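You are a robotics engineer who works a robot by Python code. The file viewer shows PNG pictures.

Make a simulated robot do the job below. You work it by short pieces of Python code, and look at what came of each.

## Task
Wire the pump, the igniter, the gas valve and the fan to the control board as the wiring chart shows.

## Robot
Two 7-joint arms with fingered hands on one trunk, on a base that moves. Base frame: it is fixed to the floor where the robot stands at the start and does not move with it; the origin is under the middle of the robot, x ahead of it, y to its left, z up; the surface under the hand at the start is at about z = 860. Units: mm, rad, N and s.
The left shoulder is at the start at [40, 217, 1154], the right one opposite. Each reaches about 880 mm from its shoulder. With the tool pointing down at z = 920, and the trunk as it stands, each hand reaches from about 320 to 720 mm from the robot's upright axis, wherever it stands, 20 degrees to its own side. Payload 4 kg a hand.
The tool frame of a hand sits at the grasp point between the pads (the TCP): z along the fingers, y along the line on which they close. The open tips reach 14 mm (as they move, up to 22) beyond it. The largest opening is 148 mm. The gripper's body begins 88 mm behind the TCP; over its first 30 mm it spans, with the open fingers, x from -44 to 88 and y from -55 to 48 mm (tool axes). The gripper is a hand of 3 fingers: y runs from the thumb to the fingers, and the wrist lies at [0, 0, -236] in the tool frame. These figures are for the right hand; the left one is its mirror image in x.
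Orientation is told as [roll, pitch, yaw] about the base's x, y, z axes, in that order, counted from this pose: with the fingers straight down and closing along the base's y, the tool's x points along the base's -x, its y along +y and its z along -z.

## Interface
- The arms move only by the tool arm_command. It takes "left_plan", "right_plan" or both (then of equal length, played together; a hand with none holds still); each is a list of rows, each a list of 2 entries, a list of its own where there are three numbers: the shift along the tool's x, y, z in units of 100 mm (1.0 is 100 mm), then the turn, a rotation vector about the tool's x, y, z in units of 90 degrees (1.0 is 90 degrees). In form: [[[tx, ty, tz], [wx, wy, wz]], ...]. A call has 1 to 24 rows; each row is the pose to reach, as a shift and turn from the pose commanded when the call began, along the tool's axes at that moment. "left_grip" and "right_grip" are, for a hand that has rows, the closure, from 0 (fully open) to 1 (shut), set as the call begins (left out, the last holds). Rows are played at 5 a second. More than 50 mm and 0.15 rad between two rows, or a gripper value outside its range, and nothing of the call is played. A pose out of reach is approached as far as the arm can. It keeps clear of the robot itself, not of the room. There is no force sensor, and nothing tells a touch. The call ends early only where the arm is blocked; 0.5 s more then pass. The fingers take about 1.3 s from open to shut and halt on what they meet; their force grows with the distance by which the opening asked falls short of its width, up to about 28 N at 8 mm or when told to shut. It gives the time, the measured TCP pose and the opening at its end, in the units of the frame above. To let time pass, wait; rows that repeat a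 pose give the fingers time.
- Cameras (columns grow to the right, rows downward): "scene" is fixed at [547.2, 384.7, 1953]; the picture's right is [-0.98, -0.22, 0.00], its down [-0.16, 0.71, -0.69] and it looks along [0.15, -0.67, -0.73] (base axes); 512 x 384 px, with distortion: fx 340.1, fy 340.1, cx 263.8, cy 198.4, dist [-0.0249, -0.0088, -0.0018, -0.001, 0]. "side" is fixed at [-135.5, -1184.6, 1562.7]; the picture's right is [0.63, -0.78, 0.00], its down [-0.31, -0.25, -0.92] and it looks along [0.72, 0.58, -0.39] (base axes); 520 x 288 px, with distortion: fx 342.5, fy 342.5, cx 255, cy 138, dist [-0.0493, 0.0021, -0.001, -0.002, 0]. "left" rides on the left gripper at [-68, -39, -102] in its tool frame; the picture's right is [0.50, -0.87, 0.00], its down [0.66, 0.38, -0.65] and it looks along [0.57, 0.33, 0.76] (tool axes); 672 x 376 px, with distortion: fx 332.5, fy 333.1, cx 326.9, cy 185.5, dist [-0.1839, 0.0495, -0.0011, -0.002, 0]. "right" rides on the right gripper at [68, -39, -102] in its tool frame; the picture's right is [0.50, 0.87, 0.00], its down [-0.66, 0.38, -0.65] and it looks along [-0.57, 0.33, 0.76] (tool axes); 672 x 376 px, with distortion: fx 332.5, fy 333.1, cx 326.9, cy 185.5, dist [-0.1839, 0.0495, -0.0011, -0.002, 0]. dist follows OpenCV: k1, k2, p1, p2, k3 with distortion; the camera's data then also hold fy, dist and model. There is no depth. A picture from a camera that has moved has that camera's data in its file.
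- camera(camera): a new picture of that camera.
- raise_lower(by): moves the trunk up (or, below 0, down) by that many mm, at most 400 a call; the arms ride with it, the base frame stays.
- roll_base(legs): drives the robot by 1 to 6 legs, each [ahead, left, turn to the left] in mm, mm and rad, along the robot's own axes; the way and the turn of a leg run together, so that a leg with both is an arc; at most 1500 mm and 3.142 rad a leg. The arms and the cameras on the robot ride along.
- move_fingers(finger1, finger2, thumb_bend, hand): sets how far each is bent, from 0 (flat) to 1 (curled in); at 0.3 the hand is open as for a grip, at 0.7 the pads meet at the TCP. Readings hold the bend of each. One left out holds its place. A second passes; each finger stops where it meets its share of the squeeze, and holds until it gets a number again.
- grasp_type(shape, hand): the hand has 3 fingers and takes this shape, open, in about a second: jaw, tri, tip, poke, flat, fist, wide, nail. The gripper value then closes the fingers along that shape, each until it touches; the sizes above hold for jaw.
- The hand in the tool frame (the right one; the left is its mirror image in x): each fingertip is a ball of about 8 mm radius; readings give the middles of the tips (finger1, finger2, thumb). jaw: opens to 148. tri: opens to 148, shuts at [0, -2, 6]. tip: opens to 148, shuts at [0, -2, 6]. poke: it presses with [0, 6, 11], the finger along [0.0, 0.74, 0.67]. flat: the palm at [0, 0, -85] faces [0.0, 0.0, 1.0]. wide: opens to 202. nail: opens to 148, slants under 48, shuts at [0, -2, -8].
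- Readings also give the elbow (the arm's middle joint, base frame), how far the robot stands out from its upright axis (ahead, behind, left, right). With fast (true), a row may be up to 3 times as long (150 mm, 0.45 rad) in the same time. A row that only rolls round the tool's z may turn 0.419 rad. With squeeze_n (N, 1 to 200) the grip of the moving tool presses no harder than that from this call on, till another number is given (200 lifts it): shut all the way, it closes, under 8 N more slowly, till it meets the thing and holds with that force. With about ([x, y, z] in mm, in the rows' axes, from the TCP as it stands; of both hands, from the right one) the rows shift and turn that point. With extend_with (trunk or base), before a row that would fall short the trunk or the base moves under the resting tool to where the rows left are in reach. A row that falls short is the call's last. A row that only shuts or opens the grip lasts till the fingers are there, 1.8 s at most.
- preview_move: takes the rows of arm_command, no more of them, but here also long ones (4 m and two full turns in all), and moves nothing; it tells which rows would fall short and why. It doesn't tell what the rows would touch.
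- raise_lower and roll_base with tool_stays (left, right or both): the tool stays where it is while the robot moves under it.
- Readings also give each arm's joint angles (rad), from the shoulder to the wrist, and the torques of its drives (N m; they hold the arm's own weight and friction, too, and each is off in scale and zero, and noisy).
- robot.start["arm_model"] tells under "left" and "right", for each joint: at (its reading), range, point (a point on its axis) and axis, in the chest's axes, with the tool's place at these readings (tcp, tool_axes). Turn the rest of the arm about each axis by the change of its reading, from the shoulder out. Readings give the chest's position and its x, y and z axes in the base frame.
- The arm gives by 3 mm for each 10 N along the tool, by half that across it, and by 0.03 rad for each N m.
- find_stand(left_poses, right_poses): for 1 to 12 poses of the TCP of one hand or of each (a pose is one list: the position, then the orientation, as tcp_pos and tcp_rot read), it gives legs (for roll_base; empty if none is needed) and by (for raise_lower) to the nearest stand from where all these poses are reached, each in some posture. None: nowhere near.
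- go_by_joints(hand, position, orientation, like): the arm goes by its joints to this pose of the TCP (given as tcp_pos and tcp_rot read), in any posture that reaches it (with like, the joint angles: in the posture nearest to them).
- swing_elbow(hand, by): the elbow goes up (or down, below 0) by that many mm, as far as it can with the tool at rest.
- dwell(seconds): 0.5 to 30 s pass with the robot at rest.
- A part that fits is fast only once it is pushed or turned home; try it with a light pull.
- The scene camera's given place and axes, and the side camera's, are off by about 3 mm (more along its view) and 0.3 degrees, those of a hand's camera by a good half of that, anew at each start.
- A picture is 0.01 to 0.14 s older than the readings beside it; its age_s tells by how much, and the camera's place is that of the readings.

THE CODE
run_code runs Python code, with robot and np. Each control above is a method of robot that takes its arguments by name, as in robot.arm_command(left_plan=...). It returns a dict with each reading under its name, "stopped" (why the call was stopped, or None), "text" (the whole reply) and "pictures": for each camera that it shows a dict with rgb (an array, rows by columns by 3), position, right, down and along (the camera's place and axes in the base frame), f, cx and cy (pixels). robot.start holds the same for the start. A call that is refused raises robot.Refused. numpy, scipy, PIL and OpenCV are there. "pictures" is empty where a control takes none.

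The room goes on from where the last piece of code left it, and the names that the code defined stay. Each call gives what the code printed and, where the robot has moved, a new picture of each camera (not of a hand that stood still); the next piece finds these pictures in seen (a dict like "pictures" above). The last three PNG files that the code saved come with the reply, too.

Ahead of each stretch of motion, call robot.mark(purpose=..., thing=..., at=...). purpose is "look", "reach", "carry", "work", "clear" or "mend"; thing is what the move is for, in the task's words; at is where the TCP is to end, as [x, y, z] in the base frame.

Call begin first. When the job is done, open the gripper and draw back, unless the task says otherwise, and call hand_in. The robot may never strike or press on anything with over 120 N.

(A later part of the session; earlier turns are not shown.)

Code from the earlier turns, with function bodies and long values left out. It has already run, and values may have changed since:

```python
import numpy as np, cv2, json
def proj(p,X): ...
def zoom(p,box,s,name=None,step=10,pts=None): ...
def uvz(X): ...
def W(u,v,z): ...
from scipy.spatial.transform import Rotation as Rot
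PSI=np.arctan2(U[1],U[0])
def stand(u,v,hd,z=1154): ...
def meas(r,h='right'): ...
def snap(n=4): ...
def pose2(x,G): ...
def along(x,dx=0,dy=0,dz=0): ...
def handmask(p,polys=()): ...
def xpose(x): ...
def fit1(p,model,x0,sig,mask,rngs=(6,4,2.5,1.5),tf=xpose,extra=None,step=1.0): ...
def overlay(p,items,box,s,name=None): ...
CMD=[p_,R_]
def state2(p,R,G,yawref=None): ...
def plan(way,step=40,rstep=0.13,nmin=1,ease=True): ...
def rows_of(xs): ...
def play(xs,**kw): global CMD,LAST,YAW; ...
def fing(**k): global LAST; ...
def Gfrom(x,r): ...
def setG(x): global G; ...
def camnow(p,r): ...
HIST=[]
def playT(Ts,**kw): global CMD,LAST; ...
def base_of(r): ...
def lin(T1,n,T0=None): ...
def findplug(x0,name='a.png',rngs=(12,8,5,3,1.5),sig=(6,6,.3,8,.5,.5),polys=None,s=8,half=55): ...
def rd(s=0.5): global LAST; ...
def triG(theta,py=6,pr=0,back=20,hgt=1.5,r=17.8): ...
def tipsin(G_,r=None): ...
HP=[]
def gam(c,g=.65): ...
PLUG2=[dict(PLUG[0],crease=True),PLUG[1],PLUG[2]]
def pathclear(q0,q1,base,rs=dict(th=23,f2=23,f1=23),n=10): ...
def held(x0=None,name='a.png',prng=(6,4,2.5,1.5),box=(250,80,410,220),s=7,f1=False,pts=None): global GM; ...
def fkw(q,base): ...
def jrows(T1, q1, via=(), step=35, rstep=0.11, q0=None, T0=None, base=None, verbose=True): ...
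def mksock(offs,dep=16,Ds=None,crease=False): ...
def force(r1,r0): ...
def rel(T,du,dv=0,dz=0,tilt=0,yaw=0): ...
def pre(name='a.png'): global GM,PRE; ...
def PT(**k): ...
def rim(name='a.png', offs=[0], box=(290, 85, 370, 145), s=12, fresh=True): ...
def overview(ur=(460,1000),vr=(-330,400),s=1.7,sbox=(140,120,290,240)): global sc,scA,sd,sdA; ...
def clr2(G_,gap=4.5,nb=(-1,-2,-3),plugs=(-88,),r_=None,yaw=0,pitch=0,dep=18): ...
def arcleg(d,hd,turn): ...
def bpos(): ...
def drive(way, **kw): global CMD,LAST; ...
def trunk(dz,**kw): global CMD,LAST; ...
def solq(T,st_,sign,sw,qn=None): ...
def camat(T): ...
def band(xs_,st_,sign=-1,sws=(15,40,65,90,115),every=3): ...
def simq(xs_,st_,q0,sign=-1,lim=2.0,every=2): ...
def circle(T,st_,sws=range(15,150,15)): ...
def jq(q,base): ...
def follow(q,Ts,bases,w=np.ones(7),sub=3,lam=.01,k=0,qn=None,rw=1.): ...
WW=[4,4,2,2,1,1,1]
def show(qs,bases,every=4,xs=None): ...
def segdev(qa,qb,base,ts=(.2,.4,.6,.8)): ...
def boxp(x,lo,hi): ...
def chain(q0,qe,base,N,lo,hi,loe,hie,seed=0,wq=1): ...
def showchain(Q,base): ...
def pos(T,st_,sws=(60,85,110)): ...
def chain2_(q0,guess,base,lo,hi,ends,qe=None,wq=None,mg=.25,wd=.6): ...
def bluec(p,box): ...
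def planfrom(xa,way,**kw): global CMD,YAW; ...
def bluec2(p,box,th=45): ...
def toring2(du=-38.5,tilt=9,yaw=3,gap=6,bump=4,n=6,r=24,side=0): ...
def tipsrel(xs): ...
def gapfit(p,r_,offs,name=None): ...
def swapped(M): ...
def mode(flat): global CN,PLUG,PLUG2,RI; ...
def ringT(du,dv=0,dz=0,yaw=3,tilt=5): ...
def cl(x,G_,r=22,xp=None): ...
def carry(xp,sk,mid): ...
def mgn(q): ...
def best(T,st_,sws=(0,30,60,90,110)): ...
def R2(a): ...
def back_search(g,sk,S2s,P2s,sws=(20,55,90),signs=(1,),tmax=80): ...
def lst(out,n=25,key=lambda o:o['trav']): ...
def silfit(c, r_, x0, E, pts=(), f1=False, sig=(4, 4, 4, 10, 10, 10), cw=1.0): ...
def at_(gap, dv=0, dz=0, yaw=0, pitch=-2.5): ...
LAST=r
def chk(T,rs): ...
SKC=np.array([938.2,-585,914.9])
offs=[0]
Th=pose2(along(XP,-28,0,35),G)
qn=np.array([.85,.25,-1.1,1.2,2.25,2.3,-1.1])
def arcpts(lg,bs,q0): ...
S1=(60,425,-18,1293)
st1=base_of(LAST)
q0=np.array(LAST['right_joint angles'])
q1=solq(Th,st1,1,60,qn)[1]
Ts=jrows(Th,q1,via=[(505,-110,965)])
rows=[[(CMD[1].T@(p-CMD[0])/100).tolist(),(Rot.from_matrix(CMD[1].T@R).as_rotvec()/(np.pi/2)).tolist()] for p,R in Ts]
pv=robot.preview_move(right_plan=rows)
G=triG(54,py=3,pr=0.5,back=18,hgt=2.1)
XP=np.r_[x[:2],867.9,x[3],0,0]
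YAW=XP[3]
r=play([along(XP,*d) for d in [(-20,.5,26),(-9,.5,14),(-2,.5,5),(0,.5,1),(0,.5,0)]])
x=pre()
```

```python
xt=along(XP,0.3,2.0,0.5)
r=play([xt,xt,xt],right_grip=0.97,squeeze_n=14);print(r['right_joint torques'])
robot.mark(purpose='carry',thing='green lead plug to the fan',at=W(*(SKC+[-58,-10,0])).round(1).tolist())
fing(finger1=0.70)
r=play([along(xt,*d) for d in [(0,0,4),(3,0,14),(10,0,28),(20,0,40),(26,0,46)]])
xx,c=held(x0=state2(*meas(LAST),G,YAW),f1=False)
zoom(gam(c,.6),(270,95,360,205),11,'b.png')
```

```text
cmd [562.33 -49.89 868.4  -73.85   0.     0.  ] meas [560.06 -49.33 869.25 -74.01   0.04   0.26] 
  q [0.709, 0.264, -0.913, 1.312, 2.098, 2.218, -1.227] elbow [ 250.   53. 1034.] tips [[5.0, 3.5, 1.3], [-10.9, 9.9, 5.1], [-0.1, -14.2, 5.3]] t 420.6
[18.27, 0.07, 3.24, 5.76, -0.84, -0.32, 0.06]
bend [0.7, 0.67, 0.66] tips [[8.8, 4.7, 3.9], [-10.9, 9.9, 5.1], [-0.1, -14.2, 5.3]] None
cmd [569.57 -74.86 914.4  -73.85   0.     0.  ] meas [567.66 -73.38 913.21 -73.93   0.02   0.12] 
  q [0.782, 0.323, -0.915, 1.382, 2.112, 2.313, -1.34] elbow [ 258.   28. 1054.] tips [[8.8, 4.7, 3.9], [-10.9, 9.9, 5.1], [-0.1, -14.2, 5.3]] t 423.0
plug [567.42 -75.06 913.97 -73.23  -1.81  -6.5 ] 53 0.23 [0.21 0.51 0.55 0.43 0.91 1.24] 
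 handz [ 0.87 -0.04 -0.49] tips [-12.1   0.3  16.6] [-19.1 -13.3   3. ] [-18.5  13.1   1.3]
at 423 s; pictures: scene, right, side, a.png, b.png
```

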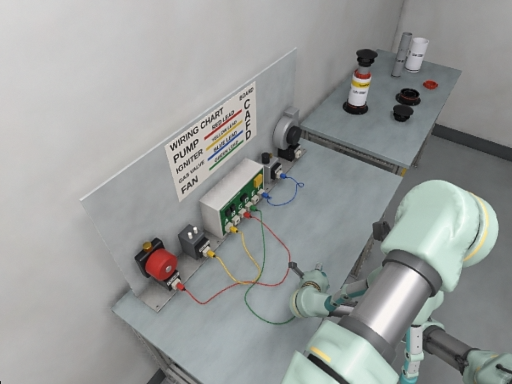

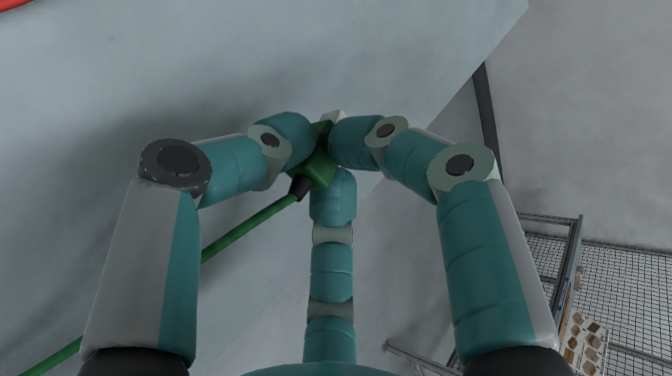

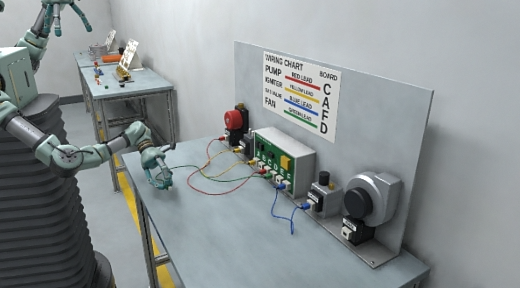

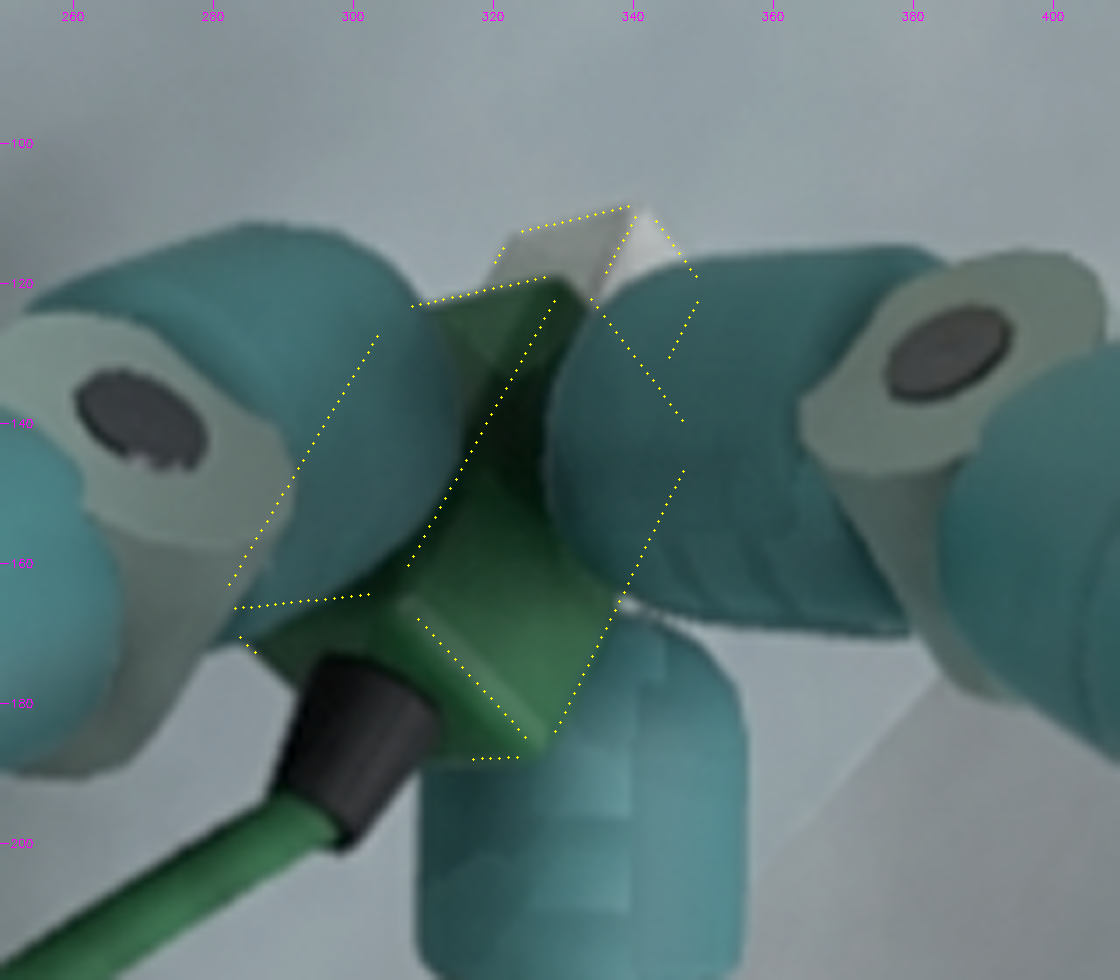

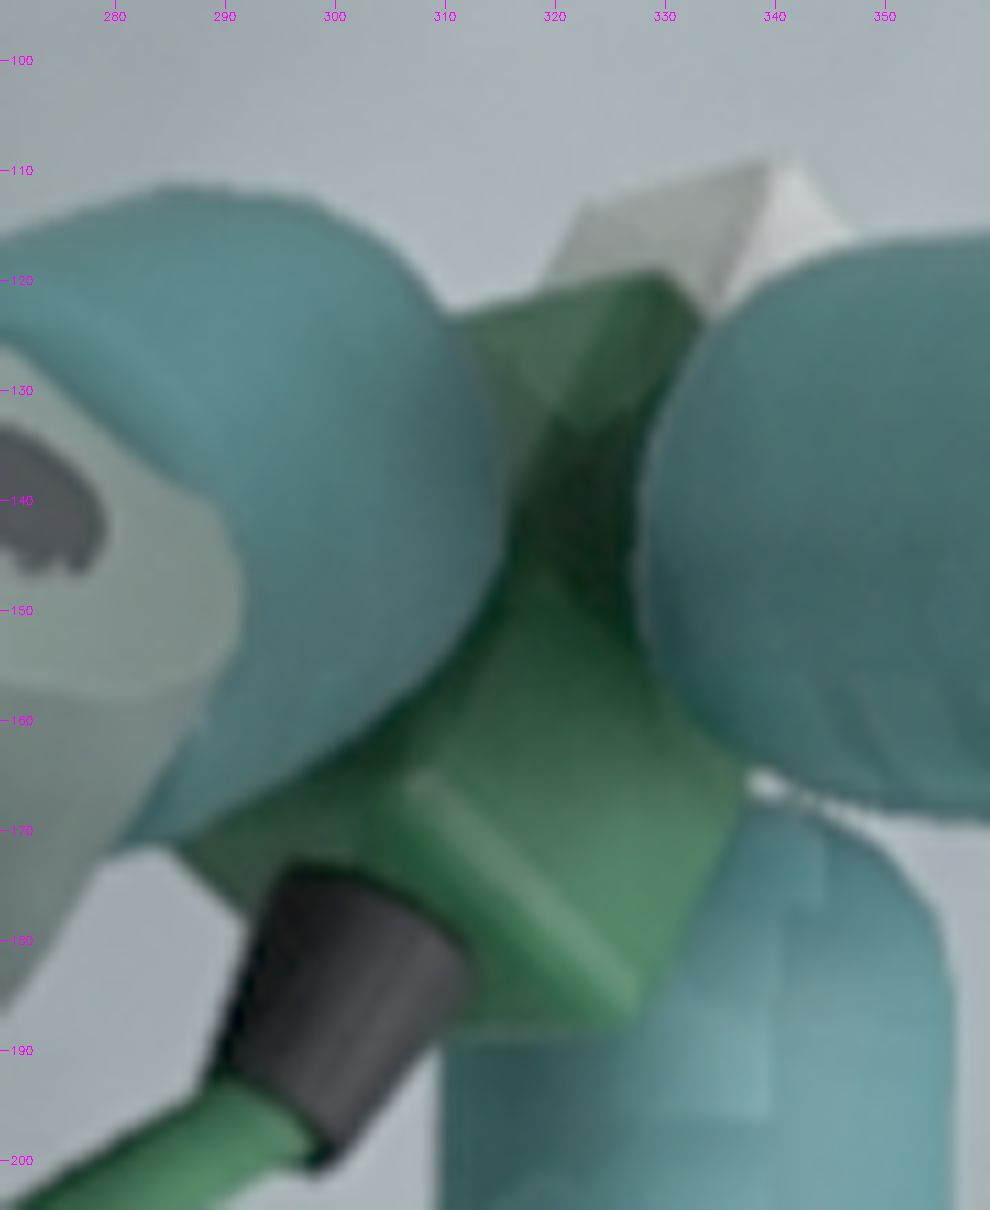

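```python
E=[(1,2,1,1,[(323.5,112.7),(338,109.0)]),(1,1,1,1,[(343,110.3),(347,115)]),(1,0,1,-1,[(319.5,119),(321.8,114.3)]),(1,0,1,1,[(339.5,111.5),(334.7,121)]),
   (0,2,1,1,[(312,122.8),(327,119.2)]),(0,1,1,1,[(331,120.5),(333,123)]),(0,1,-1,-1,[(286,172.5),(291,177)]),(0,2,-1,-1,[(312,188.8),(324,188.2)]),(0,0,-1,1,[(330.5,180),(337,167)])]
y,sd_=silfit(c,LAST,xx,E,PT(se=(293.6,196.5),rtl=(305.5,166)));GM=Gfrom(y,LAST);print(y,sd_,GM[1][:,2],*tipsin(GM));G=GM
q0=np.array(LAST['right_joint angles']);zc=base_of(LAST)[3]
for s2 in [(145,-815,48),(140,-830,52),(140,-850,50)]:
    st2=stand(*s2,zc);T=fkw(q0,st2);xa=state2(T[0],T[1],G,0);print(s2,xa.round())
    xs=planfrom(xa,[np.r_[SKC+[-85,5,14],0,70,-2.8],np.r_[SKC+[-38,0,0],0,90,-2.8]]);Ts=[pose2(x,G) for x in xs]
    Tin=pose2(np.r_[SKC+[-6,0,0],0,90,-2.8],G);Ts2=[Tin]+lin(ringT(-39,0,0,3,9),3,Tin)
    qs=follow(q0,Ts+Ts2,st2,WW);show(qs[:len(Ts)],st2,8);show(qs[len(Ts):],st2,3)
S2=(140,-835,51);b=bpos();lg=arcleg(np.array(S2[:2])-b[:2],PSI+np.radians(b[2]),S2[2]-b[2]);print(lg);arcpts(lg,base_of(LAST),q0)
```

```text
[-0.7 -0.1 -0.1 -0.7  0.   0.9 -0.1 -0.9  0.1  0.8  1.1  1.2 -1.3 -1.6 -1.2 -0.2  0.7  0.4  0.4 -1.1 -1.1 -0.3]
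[567.22 -75.55 913.61 -71.54  -3.31  -4.52] [0.15 0.28 0.31 0.42 0.72 0.51] [ 0.85 -0.05 -0.52] [-11.9   0.4  17.3] [-19.8 -12.5   3.6] [-18.5  13.9   2.7]
(145, -815, 48) [ 801. -564.  920.   -7.   -3.   -4.]
   [ 801. -565.  921.   -6.    0.   -4.] [ 0.8  0.3 -0.9  1.4  2.1  2.3 -1.3] elbow [ 581. -809. 1053.] wrist [ 593. -530. 1071.]
   [ 837. -577.  929.   -0.   56.   -3.] [ 0.4  0.6 -0.7  1.7  2.4  1.3 -0.1] elbow [ 575. -955. 1020.] wrist [ 620. -680. 1026.]
   [ 900. -585.  915.   -0.   90.   -3.] [ 0.3  0.6 -0.5  1.4  2.   0.7  1.1] elbow [ 552. -960. 1002.] wrist [ 680. -720.  939.]
   [ 932. -585.  915.   -0.   90.   -3.] [ 0.4  0.6 -0.5  1.2  2.   0.6  1.2] elbow [ 563. -945. 1009.] wrist [ 712. -720.  939.]
   [ 916. -586.  912.  -28.   82.   -2.] [ 0.5  0.3 -0.5  1.1  1.8  1.3  0.7] elbow [ 538. -843. 1003.] wrist [ 661. -597.  953.]
(140, -830, 52) [ 777. -534.  920.   -3.   -3.   -4.]
   [ 777. -537.  921.   -2.    1.   -4.] [ 0.8  0.3 -0.9  1.4  2.1  2.3 -1.3] elbow [ 575. -795. 1053.] wrist [ 567. -516. 1071.]
   [ 832. -575.  929.   -0.   56.   -3.] [ 0.4  0.7 -0.7  1.7  2.4  1.4 -0. ] elbow [ 584. -956. 1025.] wrist [ 615. -678. 1026.]
   [ 900. -585.  915.   -0.   90.   -3.] [ 0.3  0.6 -0.5  1.4  2.   0.7  1.1] elbow [ 564. -964. 1009.] wrist [ 680. -720.  939.]
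   [ 932. -585.  915.   -0.   90.   -3.] [ 0.4  0.6 -0.5  1.2  2.   0.6  1.2] elbow [ 573. -949. 1015.] wrist [ 712. -720.  939.]
   [ 916. -586.  912.  -28.   82.   -2.] [ 0.5  0.4 -0.5  1.1  1.9  1.3  0.7] elbow [ 546. -846. 1007.] wrist [ 661. -597.  953.]
(140, -850, 50) [ 787. -576.  920.   -5.   -3.   -4.]
   [ 787. -576.  921.   -4.    1.   -4.] [ 0.8  0.3 -0.9  1.4  2.1  2.3 -1.3] elbow [ 575. -827. 1053.] wrist [ 578. -549. 1071.]
   [ 834. -579.  929.   -0.   56.   -3.] [ 0.4  0.6 -0.7  1.7  2.4  1.3 -0.1] elbow [ 574. -958. 1019.] wrist [ 617. -682. 1026.]
   [ 900. -585.  915.   -0.   90.   -3.] [ 0.4  0.5 -0.5  1.3  2.   0.7  1.1] elbow [ 555. -961. 1003.] wrist [ 680. -720.  939.]
   [ 932. -585.  915.   -0.   90.   -3.] [ 0.4  0.5 -0.5  1.2  1.9  0.6  1.2] elbow [ 565. -946. 1012.] wrist [ 712. -720.  939.]
   [ 916. -586.  912.  -28.   82.   -2.] [ 0.6  0.3 -0.5  1.   1.8  1.3  0.8] elbow [ 537. -840. 1015.] wrist [ 661. -597.  953.]
[-309.1450629899728, -1291.906213157439, 1.1863266205019478]
[ 62. 414.   0.] [563. -55. 933.] [ 261.   28. 1057.] [ 520.  132. 1070.]
[-44. 172.   0.] [ 553. -167.  933.] [ 240. -157. 1057.] [ 467.    5. 1070.]
[-90. -89.   0.] [ 569. -278.  933.] [ 263. -342. 1057.] [ 446. -131. 1070.]
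[ -74. -354.    0.] [ 612. -382.  933.] [ 329. -517. 1057.] [ 457. -269. 1070.]
[   4. -607.    0.] [ 677. -474.  933.] [ 434. -671. 1057.] [ 501. -400. 1070.]
[ 140. -835.    0.] [ 763. -547.  933.] [ 572. -796. 1057.] [ 573. -517. 1070.]
at 423 s; pictures: none, as the robot has not moved
```

```python
robot.mark(purpose='carry',thing='green lead plug to the fan',at=pose2(np.r_[SKC+[-38,0,0],0,90,-2.8],G)[0].round(1).tolist())
r=drive([(15,-60,10),(50,-520,34)]);YAW=-20
print(state2(*meas(LAST),G,0).round(),LAST['right_fingertips'])
overview(ur=(460,1000),vr=(-650,300),s=1.35)
```

```text
base None [  55.67 -526.33   34.93 1292.4 ] tcp [ 734. -423.  926.] t 429.2
[ 752. -431.  914.  -20.   -3.   -5.] [[8.8, 4.7, 3.9], [-10.9, 9.9, 5.1], [-0.1, -14.2, 5.3]]
at 429 s; pictures: scene, right, left, side, a.png, b.png
```

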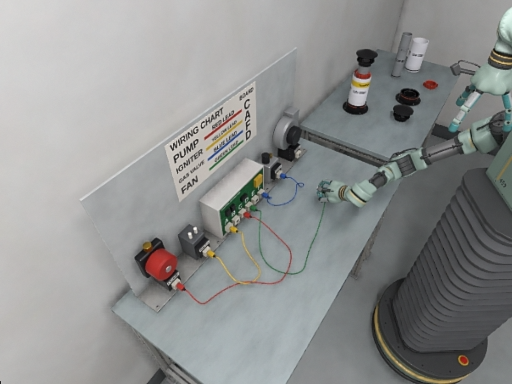

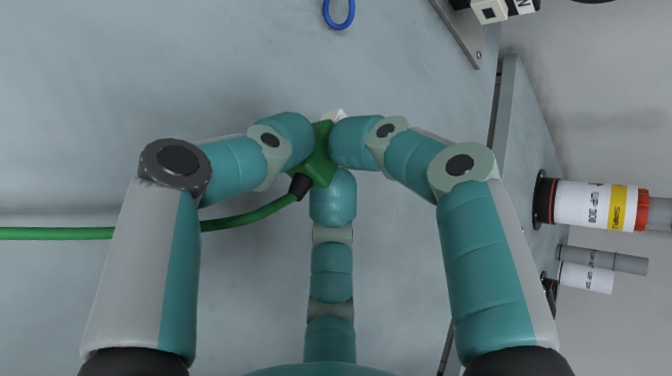

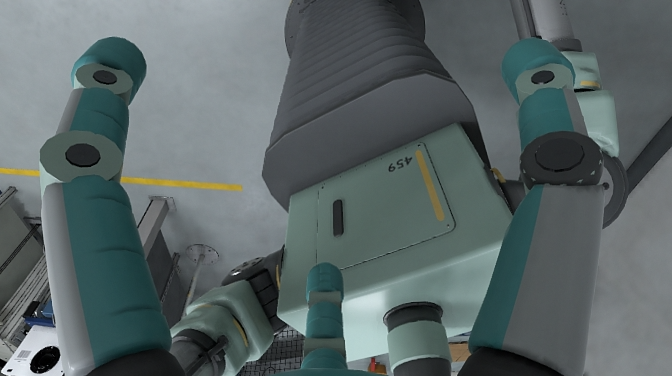

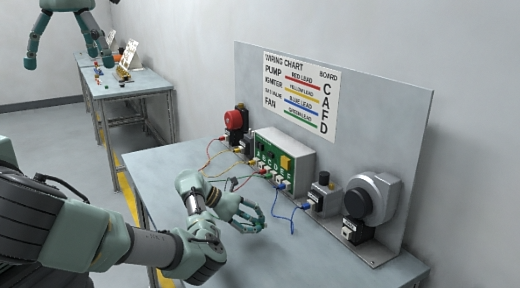

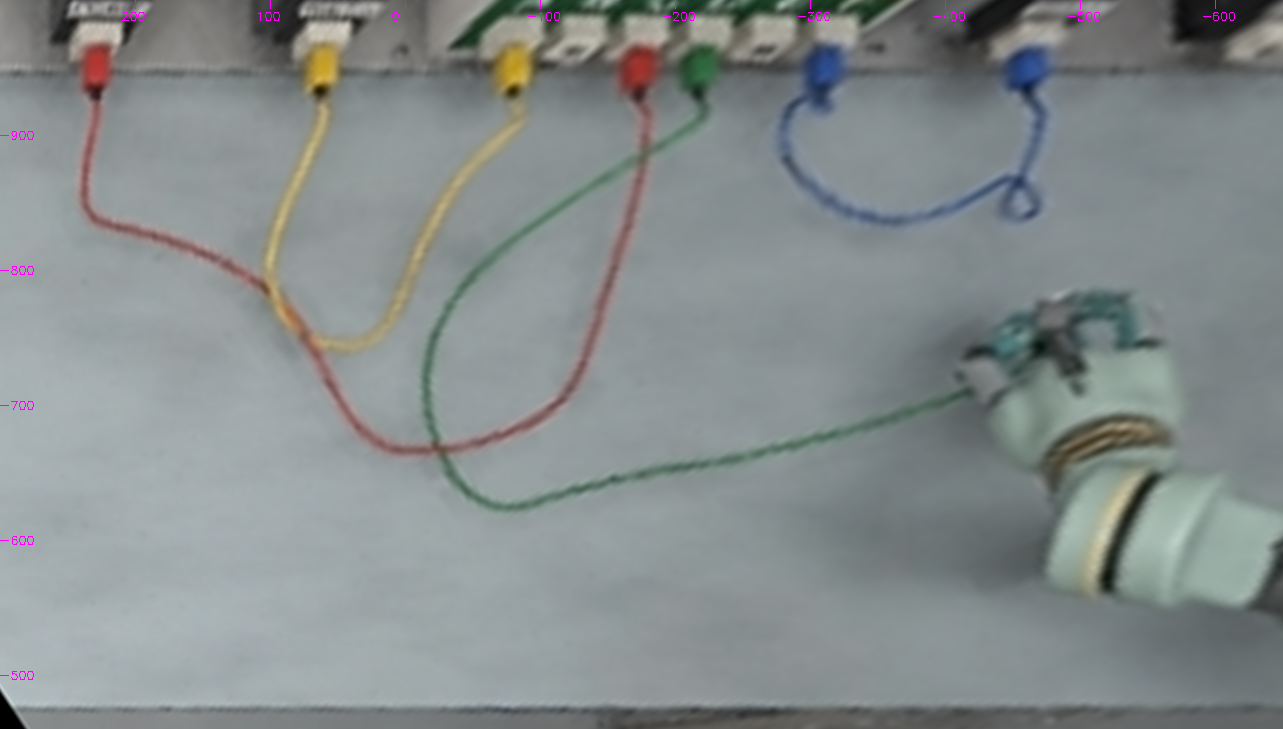

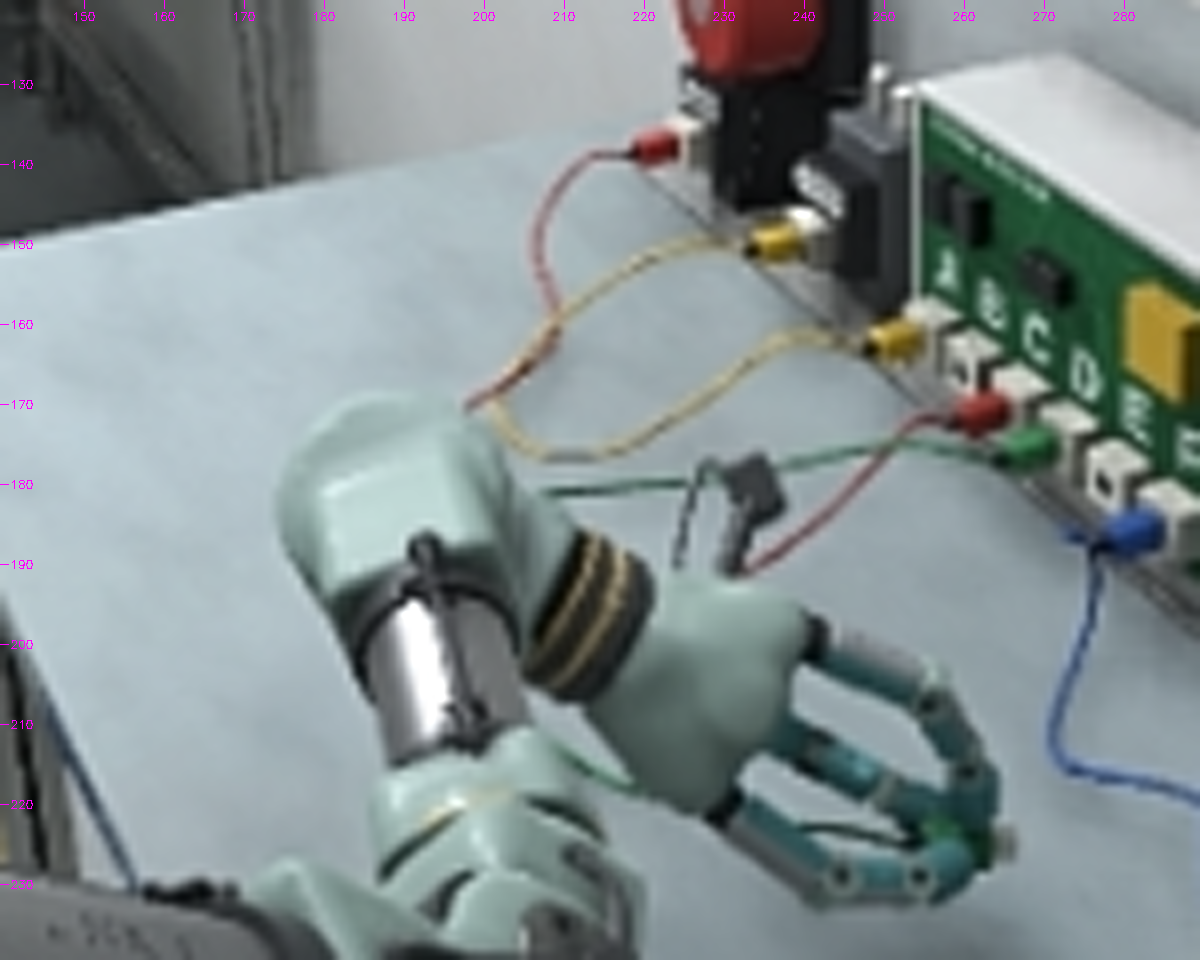

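```python
r=drive([(140,-840,50)]);YAW=0
print(state2(*meas(LAST),G,0).round(1),LAST['right_fingertips'])
p,_=snap(3);c=camnow(p,LAST);u=proj(c,W(*SKC))[0];print(u)
xs_,j=fit1(c,mksock([0],14.4),list(SKC)+[0,0,0],[1.5,4,1.5,.25,.25,.25],handmask(p,HP),(6,4,2.5,1.5));print(xs_,j['n'],j['rms'])
u=u.astype(int);overlay(c,[(mksock([0],14.4),xpose(xs_),(255,0,255))],(max(u[0]-60,0),max(u[1]-45,0),u[0]+60,u[1]+55),8,'a.png')
zoom(gam(c,.6),(270,95,360,205),11,'b.png')
```

```text
base None [ 141.41 -842.33   50.29 1292.2 ] tcp [ 770. -563.  926.] t 432.3
[ 789.7 -565.9  913.5   -4.2   -3.2   -4.6] [[8.8, 4.7, 3.9], [-10.9, 9.9, 5.1], [-0.1, -14.2, 5.3]]
[436.38 -20.5 ]
numpy/_core/fromnumeric.py:3860: RuntimeWarning: Mean of empty slice.
  return _methods._mean(a, axis=axis, dtype=dtype,
numpy/_core/_methods.py:144: RuntimeWarning: invalid value encountered in scalar divide
  ret = ret.dtype.type(ret / rcount)
[ 938.2 -585.   914.9    0.     0.     0. ] 0 nan
at 432 s; pictures: scene, right, left, side, a.png, b.png
```

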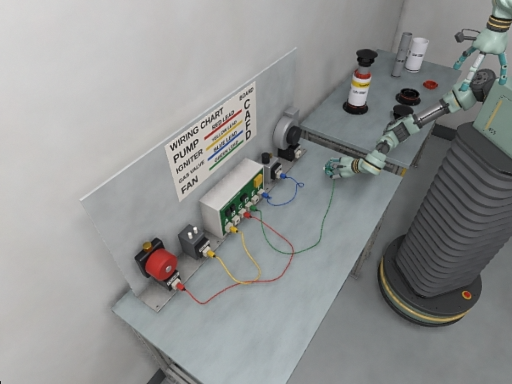

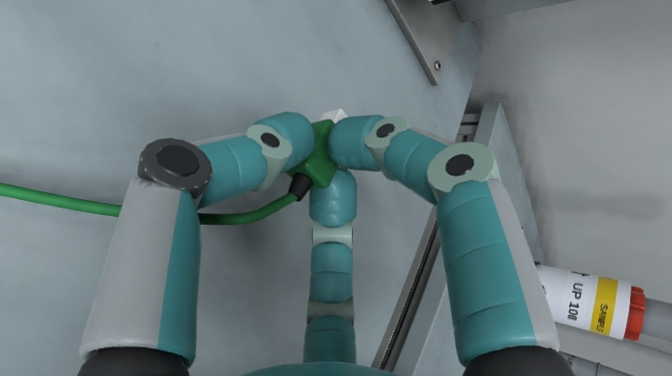

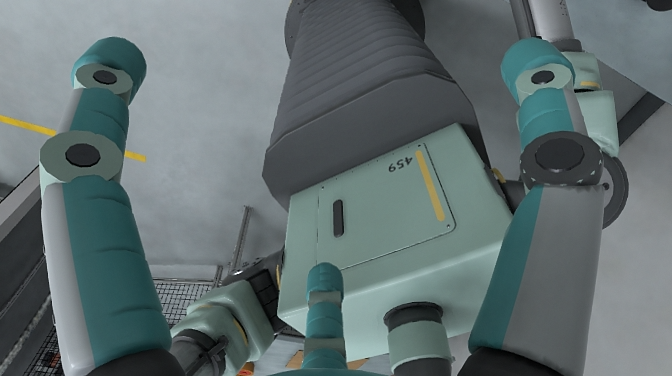

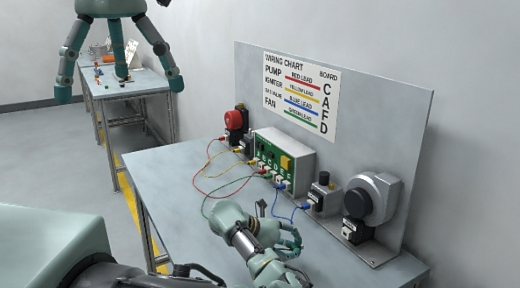

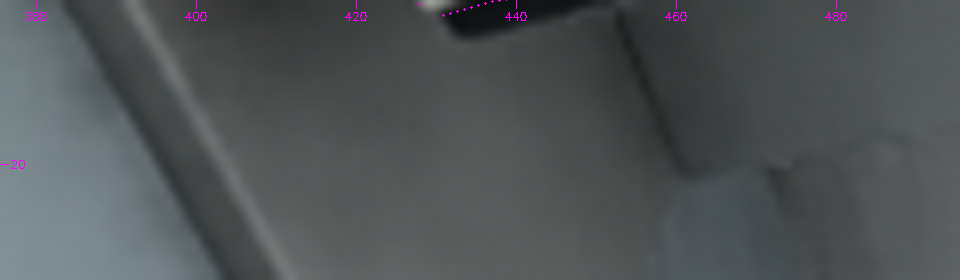

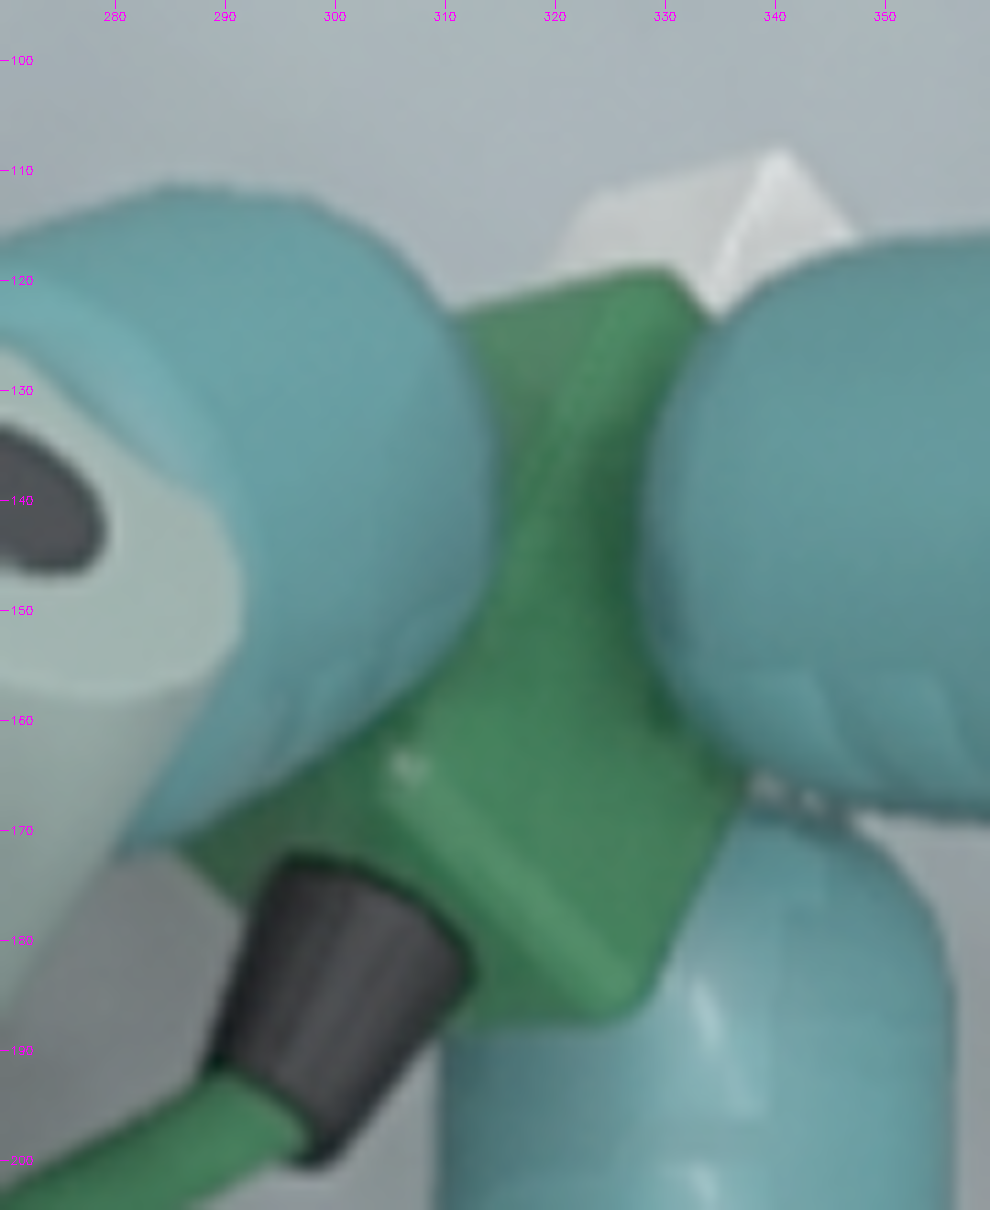

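```python
E=[(1,2,1,1,[(324.5,112.0),(338,108.2)]),(1,1,1,1,[(342.5,109.3),(347,115)]),(1,0,1,-1,[(320,118.5),(322,114)]),(1,0,1,1,[(339.3,110.5),(334,121)]),
   (0,2,1,1,[(312,122.6),(327,118.9)]),(0,1,1,1,[(331.5,120),(333.7,123)]),(0,1,-1,-1,[(286,172.5),(291,177)]),(0,2,-1,-1,[(312,188.2),(324,187.7)]),(0,0,-1,1,[(330.7,180),(337,167)])]
P2_=PT(se=(293.6,196),rtl=(305,165.3))
y,sd_=silfit(c,LAST,state2(*meas(LAST),G,0),E,P2_);GM=Gfrom(y,LAST);print(y,sd_,GM[1][:,2],*tipsin(GM));G=GM
st2=base_of(LAST);q0=np.array(LAST['right_joint angles'])
xs=plan([np.r_[SKC+[-90,6,14],-1,60,-2.8],np.r_[SKC+[-38,0,1],0,90,-2]])
show(follow(q0,[pose2(x,G) for x in xs],st2,WW),st2,5);print(len(xs))
clr2(G,gap=6,nb=(),plugs=(),pitch=-1.5,dep=14.4)
pv=robot.preview_move(right_plan=rows_of(xs));print(pv['text'][:100])
if pv['text'].startswith('every row'):
    r=play(xs);rd();p,_=snap(3);c=camnow(p,LAST)
    xsk,j=fit1(c,mksock([0],14.4),list(SKC)+[0,0,0],[1,3,1,.25,.25,.25],handmask(p,HP),(8,6,4,2.5,1.5));print(xsk,j['n'],j['rms'],j['sd'])
    overlay(gam(c,.8),[(mksock([0],14.4),xpose(xsk),(255,0,255)),(PLUG2,xpose(state2(*meas(LAST),GM,0)),(255,255,0))],(270,25,420,215),6,'a.png')
```

```text
[-0.2  0.4 -0.   0.2 -0.7  0.5  0.4 -0.3 -0.2 -0.1 -0.1  0.6 -0.8 -0.9 -0.4 -0.2  0.3  0.3  0.7 -0.9 -0.7 -0.2]
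[ 789.71 -565.7   913.66   -4.17   -4.12   -4.84] [0.21 0.24 0.31 0.42 0.72 0.51] [ 0.85 -0.04 -0.52] [-12.   -0.   17.1] [-19.8 -12.7   3.1] [-18.5  13.6   2.7]
   [ 791. -566.  916.   -4.   -1.   -5.] [ 0.8  0.3 -0.9  1.4  2.2  2.2 -1.3] elbow [ 576. -818. 1052.] wrist [ 583. -540. 1067.]
   [ 819. -574.  928.   -2.   35.   -4.] [ 0.5  0.5 -0.7  1.7  2.4  1.7 -0.6] elbow [ 582. -910. 1027.] wrist [ 603. -633. 1058.]
   [ 862. -581.  927.   -1.   70.   -3.] [ 0.4  0.6 -0.6  1.6  2.3  1.1  0.4] elbow [ 569. -969. 1013.] wrist [ 642. -700.  994.]
   [ 900. -585.  916.   -0.   90.   -2.] [ 0.3  0.5 -0.5  1.3  1.9  0.7  1.2] elbow [ 554. -960. 1001.] wrist [ 679. -719.  935.]
15
{'table': '12.9 f20', 'own': '8.3 f12', 'board': '21.5 f11'}
every row is in reach
right fingertips at the last pose, as now bent (base frame): [[608.0, -884.0, 
cmd [ 900.2 -585.   915.9    0.    90.    -2. ] meas [ 900.95 -586.03  917.37   -0.02   90.     -1.74] 
  q [0.262, 0.281, -0.045, 1.332, 2.037, 0.368, 0.813] elbow [ 489. -927.  964.] tips [[8.8, 4.7, 3.9], [-10.9, 9.9, 5.1], [-0.1, -14.2, 5.3]] t 436.0
bend [0.7, 0.67, 0.66] tips [[8.8, 4.7, 3.9], [-10.9, 9.9, 5.1], [-0.1, -14.2, 5.3]] gap 26.4 t 436.5
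[ 939.05 -584.35  915.11   -0.23    0.17    0.41] 162 0.35 [0.21 0.17 0.12 0.2  0.18 0.22]
at 436 s; pictures: scene, right, side, a.png
```

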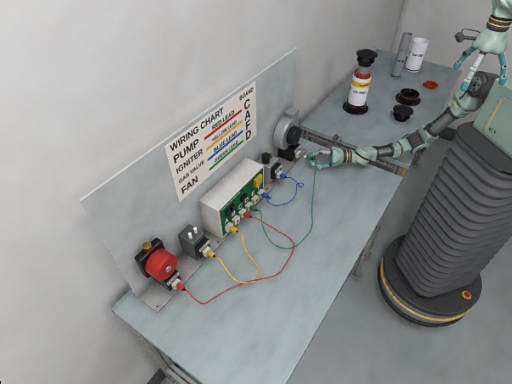

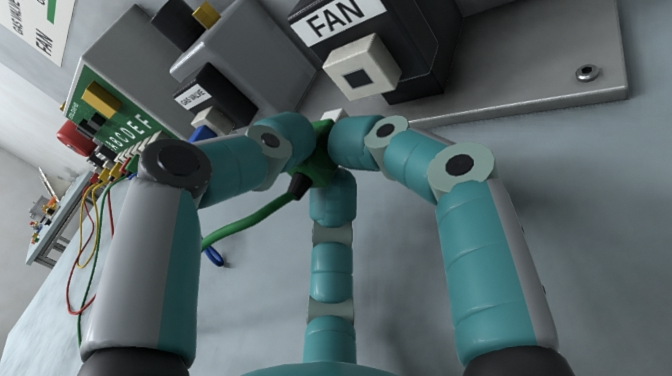

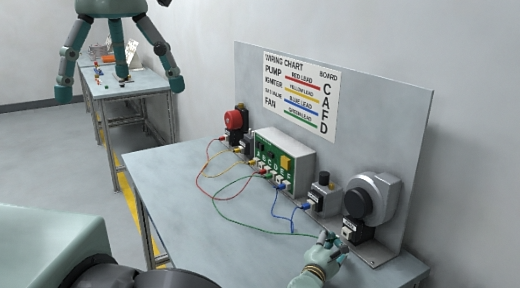

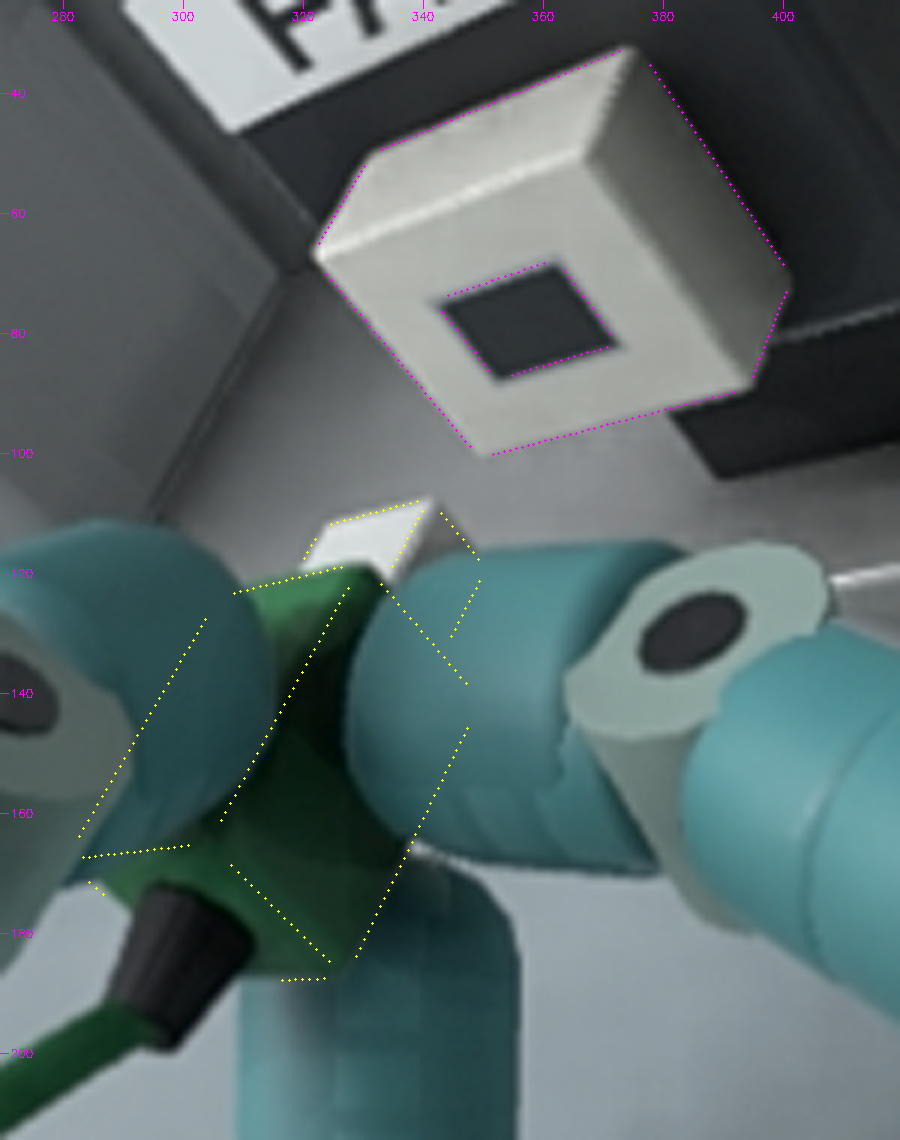

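```python
zoom(gam(c,.55),(270,95,360,205),11,'a.png')
q0=np.array(LAST['right_joint angles'])
Ts=[pose2(at_(g,pitch=-1.5),G) for g in (28,14,6,0)];Ts+=lin(ringT(-39,0,0,3,9),4,Ts[-2])+[ringT(-22,0,0,3,9)]
show(follow(q0,Ts,st2,WW),st2,1)
```

```text
[ 910. -585.  915.    0.   90.   -2.] [ 0.3  0.3 -0.   1.3  2.   0.3  0.9] elbow [ 491. -913.  965.] wrist [ 689. -719.  932.]
   [ 924. -585.  915.    0.   90.   -2.] [0.3 0.3 0.  1.2 1.9 0.3 1. ] elbow [ 499. -906.  969.] wrist [ 703. -719.  932.]
   [ 932. -585.  915.    0.   90.   -2.] [0.3 0.3 0.  1.2 1.9 0.2 1. ] elbow [ 503. -901.  972.] wrist [ 711. -719.  932.]
   [ 938. -585.  915.    0.   90.   -2.] [0.4 0.3 0.  1.1 1.9 0.2 1. ] elbow [ 506. -896.  974.] wrist [ 717. -719.  932.]
   [ 929. -585.  914.   -7.   88.   -2.] [ 0.4  0.2 -0.   1.2  1.9  0.4  0.8] elbow [ 496. -885.  971.] wrist [ 694. -690.  939.]
   [ 925. -585.  914.  -14.   86.   -2.] [ 0.4  0.2 -0.   1.2  1.8  0.6  0.7] elbow [ 489. -863.  973.] wrist [ 679. -660.  944.]
   [ 921. -585.  913.  -21.   83.   -2.] [ 0.4  0.1 -0.   1.1  1.7  0.8  0.7] elbow [ 484. -837.  979.] wrist [ 668. -629.  949.]
   [ 916. -586.  912.  -28.   81.   -2.] [ 0.5  0.1 -0.   1.   1.6  1.   0.7] elbow [ 483. -810.  990.] wrist [ 661. -597.  953.]
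   [ 933. -586.  912.  -28.   81.   -2.] [ 0.5  0.1 -0.   1.   1.6  0.9  0.7] elbow [ 496. -805.  999.] wrist [ 678. -597.  953.]
at 436 s; pictures: a.png
```

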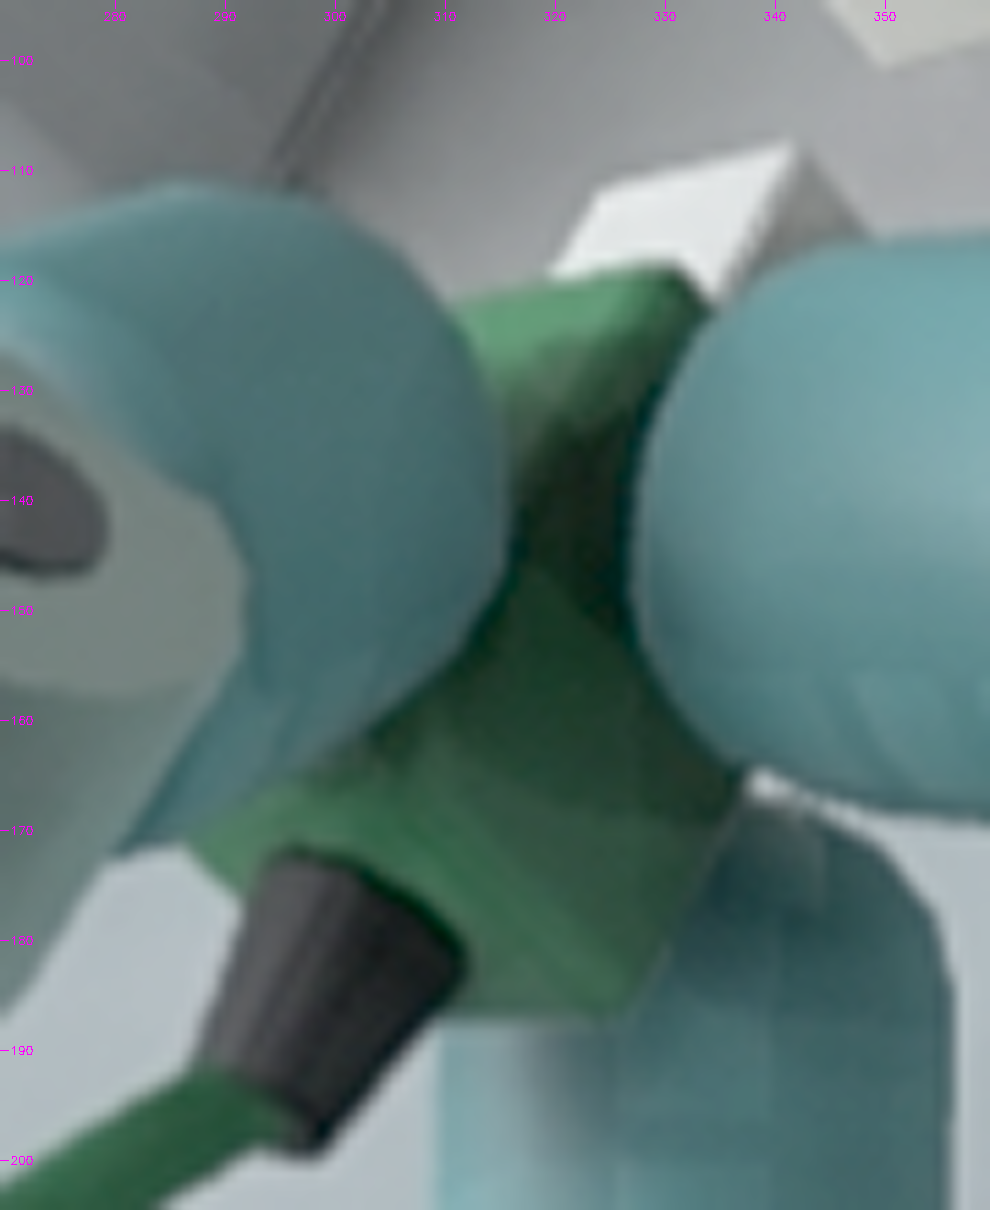

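```python
E=[(1,2,1,1,[(325,111.3),(339,107.7)]),(1,1,1,1,[(343.5,109),(347.7,114.5)]),(1,0,1,-1,[(320.3,118.3),(322.8,113.5)]),(1,0,1,1,[(340.5,110),(335,120.5)]),
   (0,2,1,1,[(312,121.8),(327,118.4)]),(0,1,1,1,[(332,119.8),(334,122.3)]),(0,1,-1,-1,[(287,172.3),(291,176)]),(0,2,-1,-1,[(312,187.2),(324,186.9)]),(0,0,-1,1,[(330.3,180),(337,167)])]
y,sd_=silfit(c,LAST,state2(*meas(LAST),GM,0),E,PT(se=(293.2,195.4)));GM=Gfrom(y,LAST);print(y,sd_,GM[1][:,2],*tipsin(GM))
SKC=xsk[:3].copy();setG(state2(*meas(LAST),GM,0))
robot.mark(purpose='work',thing='green lead plug into the fan socket',at=pose2(at_(6,pitch=-1.5),G)[0].round(1).tolist())
r=robot.swing_elbow(hand='right',by=70);LAST=r;print(r['stopped'],r['right_joint angles'],uvz(np.array(r['right_elbow'])),uvz(CMD[0]-meas(r)[0]))
r=play([at_(g,pitch=-1.5) for g in (28,19,15,14)]);xr=rim(offs=offs)
```

```text
[-0.1  0.4  0.1  0.4 -0.2  0.4 -0.1 -0.9  0.2  0.3  0.6  0.8 -0.7 -0.8 -0.   0.4 -0.  -0.2  0.6 -1.4]
[ 901.18 -586.2   917.39   -1.06   90.29   -1.99] [0.24 0.31 0.21 0.6  0.78 0.43] [ 0.84 -0.04 -0.54] [-12.1   0.1  17.2] [-20.1 -12.7   3.5] [-19.   13.6   2.8]
None [0.463, 0.667, -0.831, 1.337, 1.967, 0.929, 1.244] [ 590.25 -966.99 1033.2 ] [-0.8   0.35 -2.17]
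cmd [ 925.05 -584.35  915.37    0.     90.     -1.5 ] meas [ 924.25 -586.4   917.33   -0.25   89.78   -1.57] 
  q [0.501, 0.665, -0.833, 1.236, 1.953, 0.827, 1.34] elbow [ 595. -963. 1040.] tips [[8.8, 4.7, 3.9], [-10.9, 9.9, 5.1], [-0.1, -14.2, 5.3]] t 439.4
bend [0.7, 0.67, 0.66] tips [[8.8, 4.7, 3.9], [-10.9, 9.9, 5.1], [-0.1, -14.2, 5.3]] gap 26.4 t 439.9
sock [ 938.42 -585.1   914.89] 99 0.4 plug [ 923.71 -585.42  915.55   -0.23   89.78   -1.83] tip-sock [-4.68 -0.36  0.34]
at 440 s; pictures: scene, right, side, a.png
```

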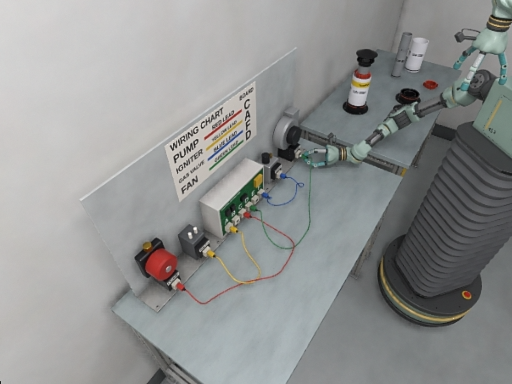

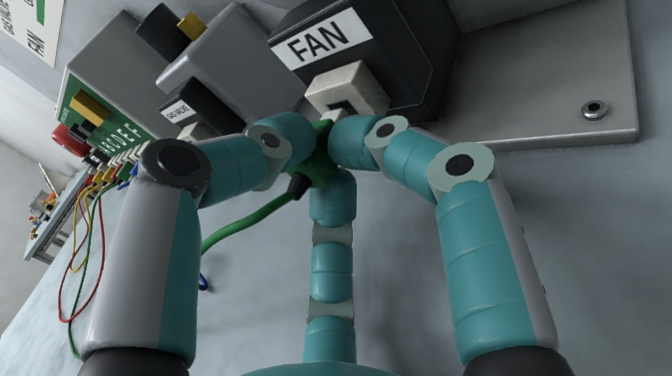

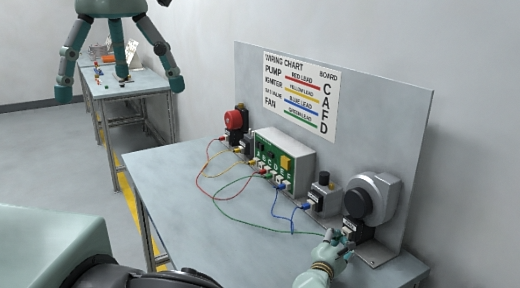

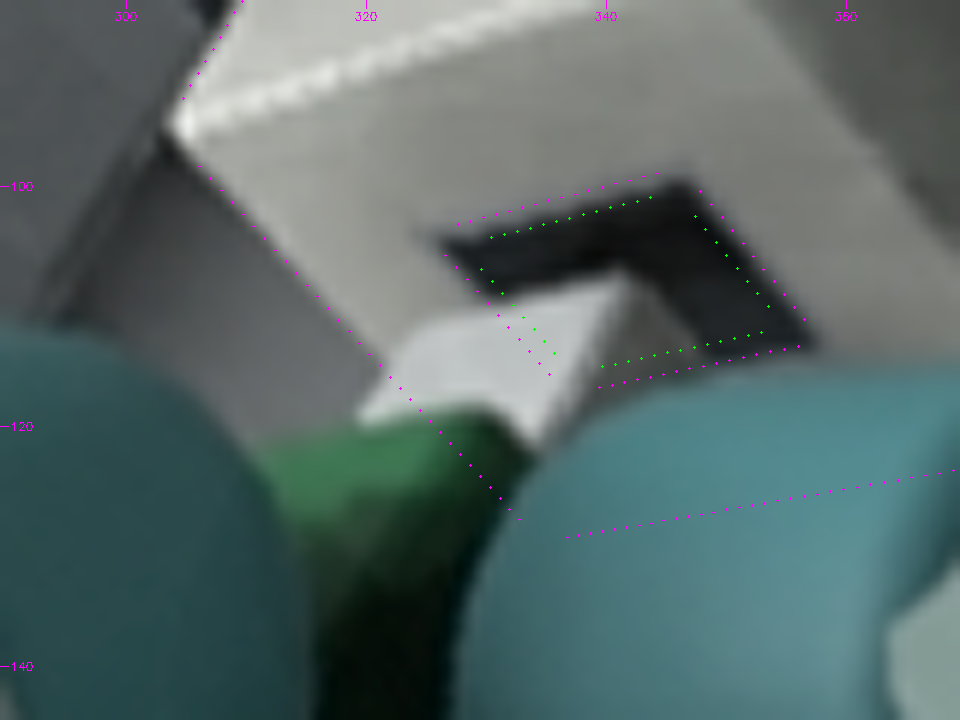

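```python
T0=(CMD[0].copy(),CMD[1].copy())
playT([rel(T0,2,.3,-.2),rel(T0,3.9,.3,-.2)])
xr=rim(offs=offs);R0_=LAST;print(force(LAST,HIST[-2][1]),uvz(CMD[0]-meas(LAST)[0]))
```

```text
cmd-meas [ 0.01  0.63 -2.02] tips [[8.8, 4.7, 3.9], [-10.9, 9.9, 5.1], [-0.1, -14.2, 5.3]] tau [15.91, 8.43, 4.37, 4.63, -0.76, -0.02, 0.09] t 440.7
bend [0.7, 0.67, 0.66] tips [[8.8, 4.7, 3.9], [-10.9, 9.9, 5.1], [-0.1, -14.2, 5.3]] gap 26.4 t 441.3
sock [ 938.97 -584.82  915.51] 94 0.33 plug [ 928.55 -583.8   915.55   -0.11   89.78   -1.83] tip-sock [-0.39  1.   -0.28]
[ 0.76  0.73 -0.35] [-0.15  0.78 -2.02]
at 441 s; pictures: scene, right, side, a.png
```

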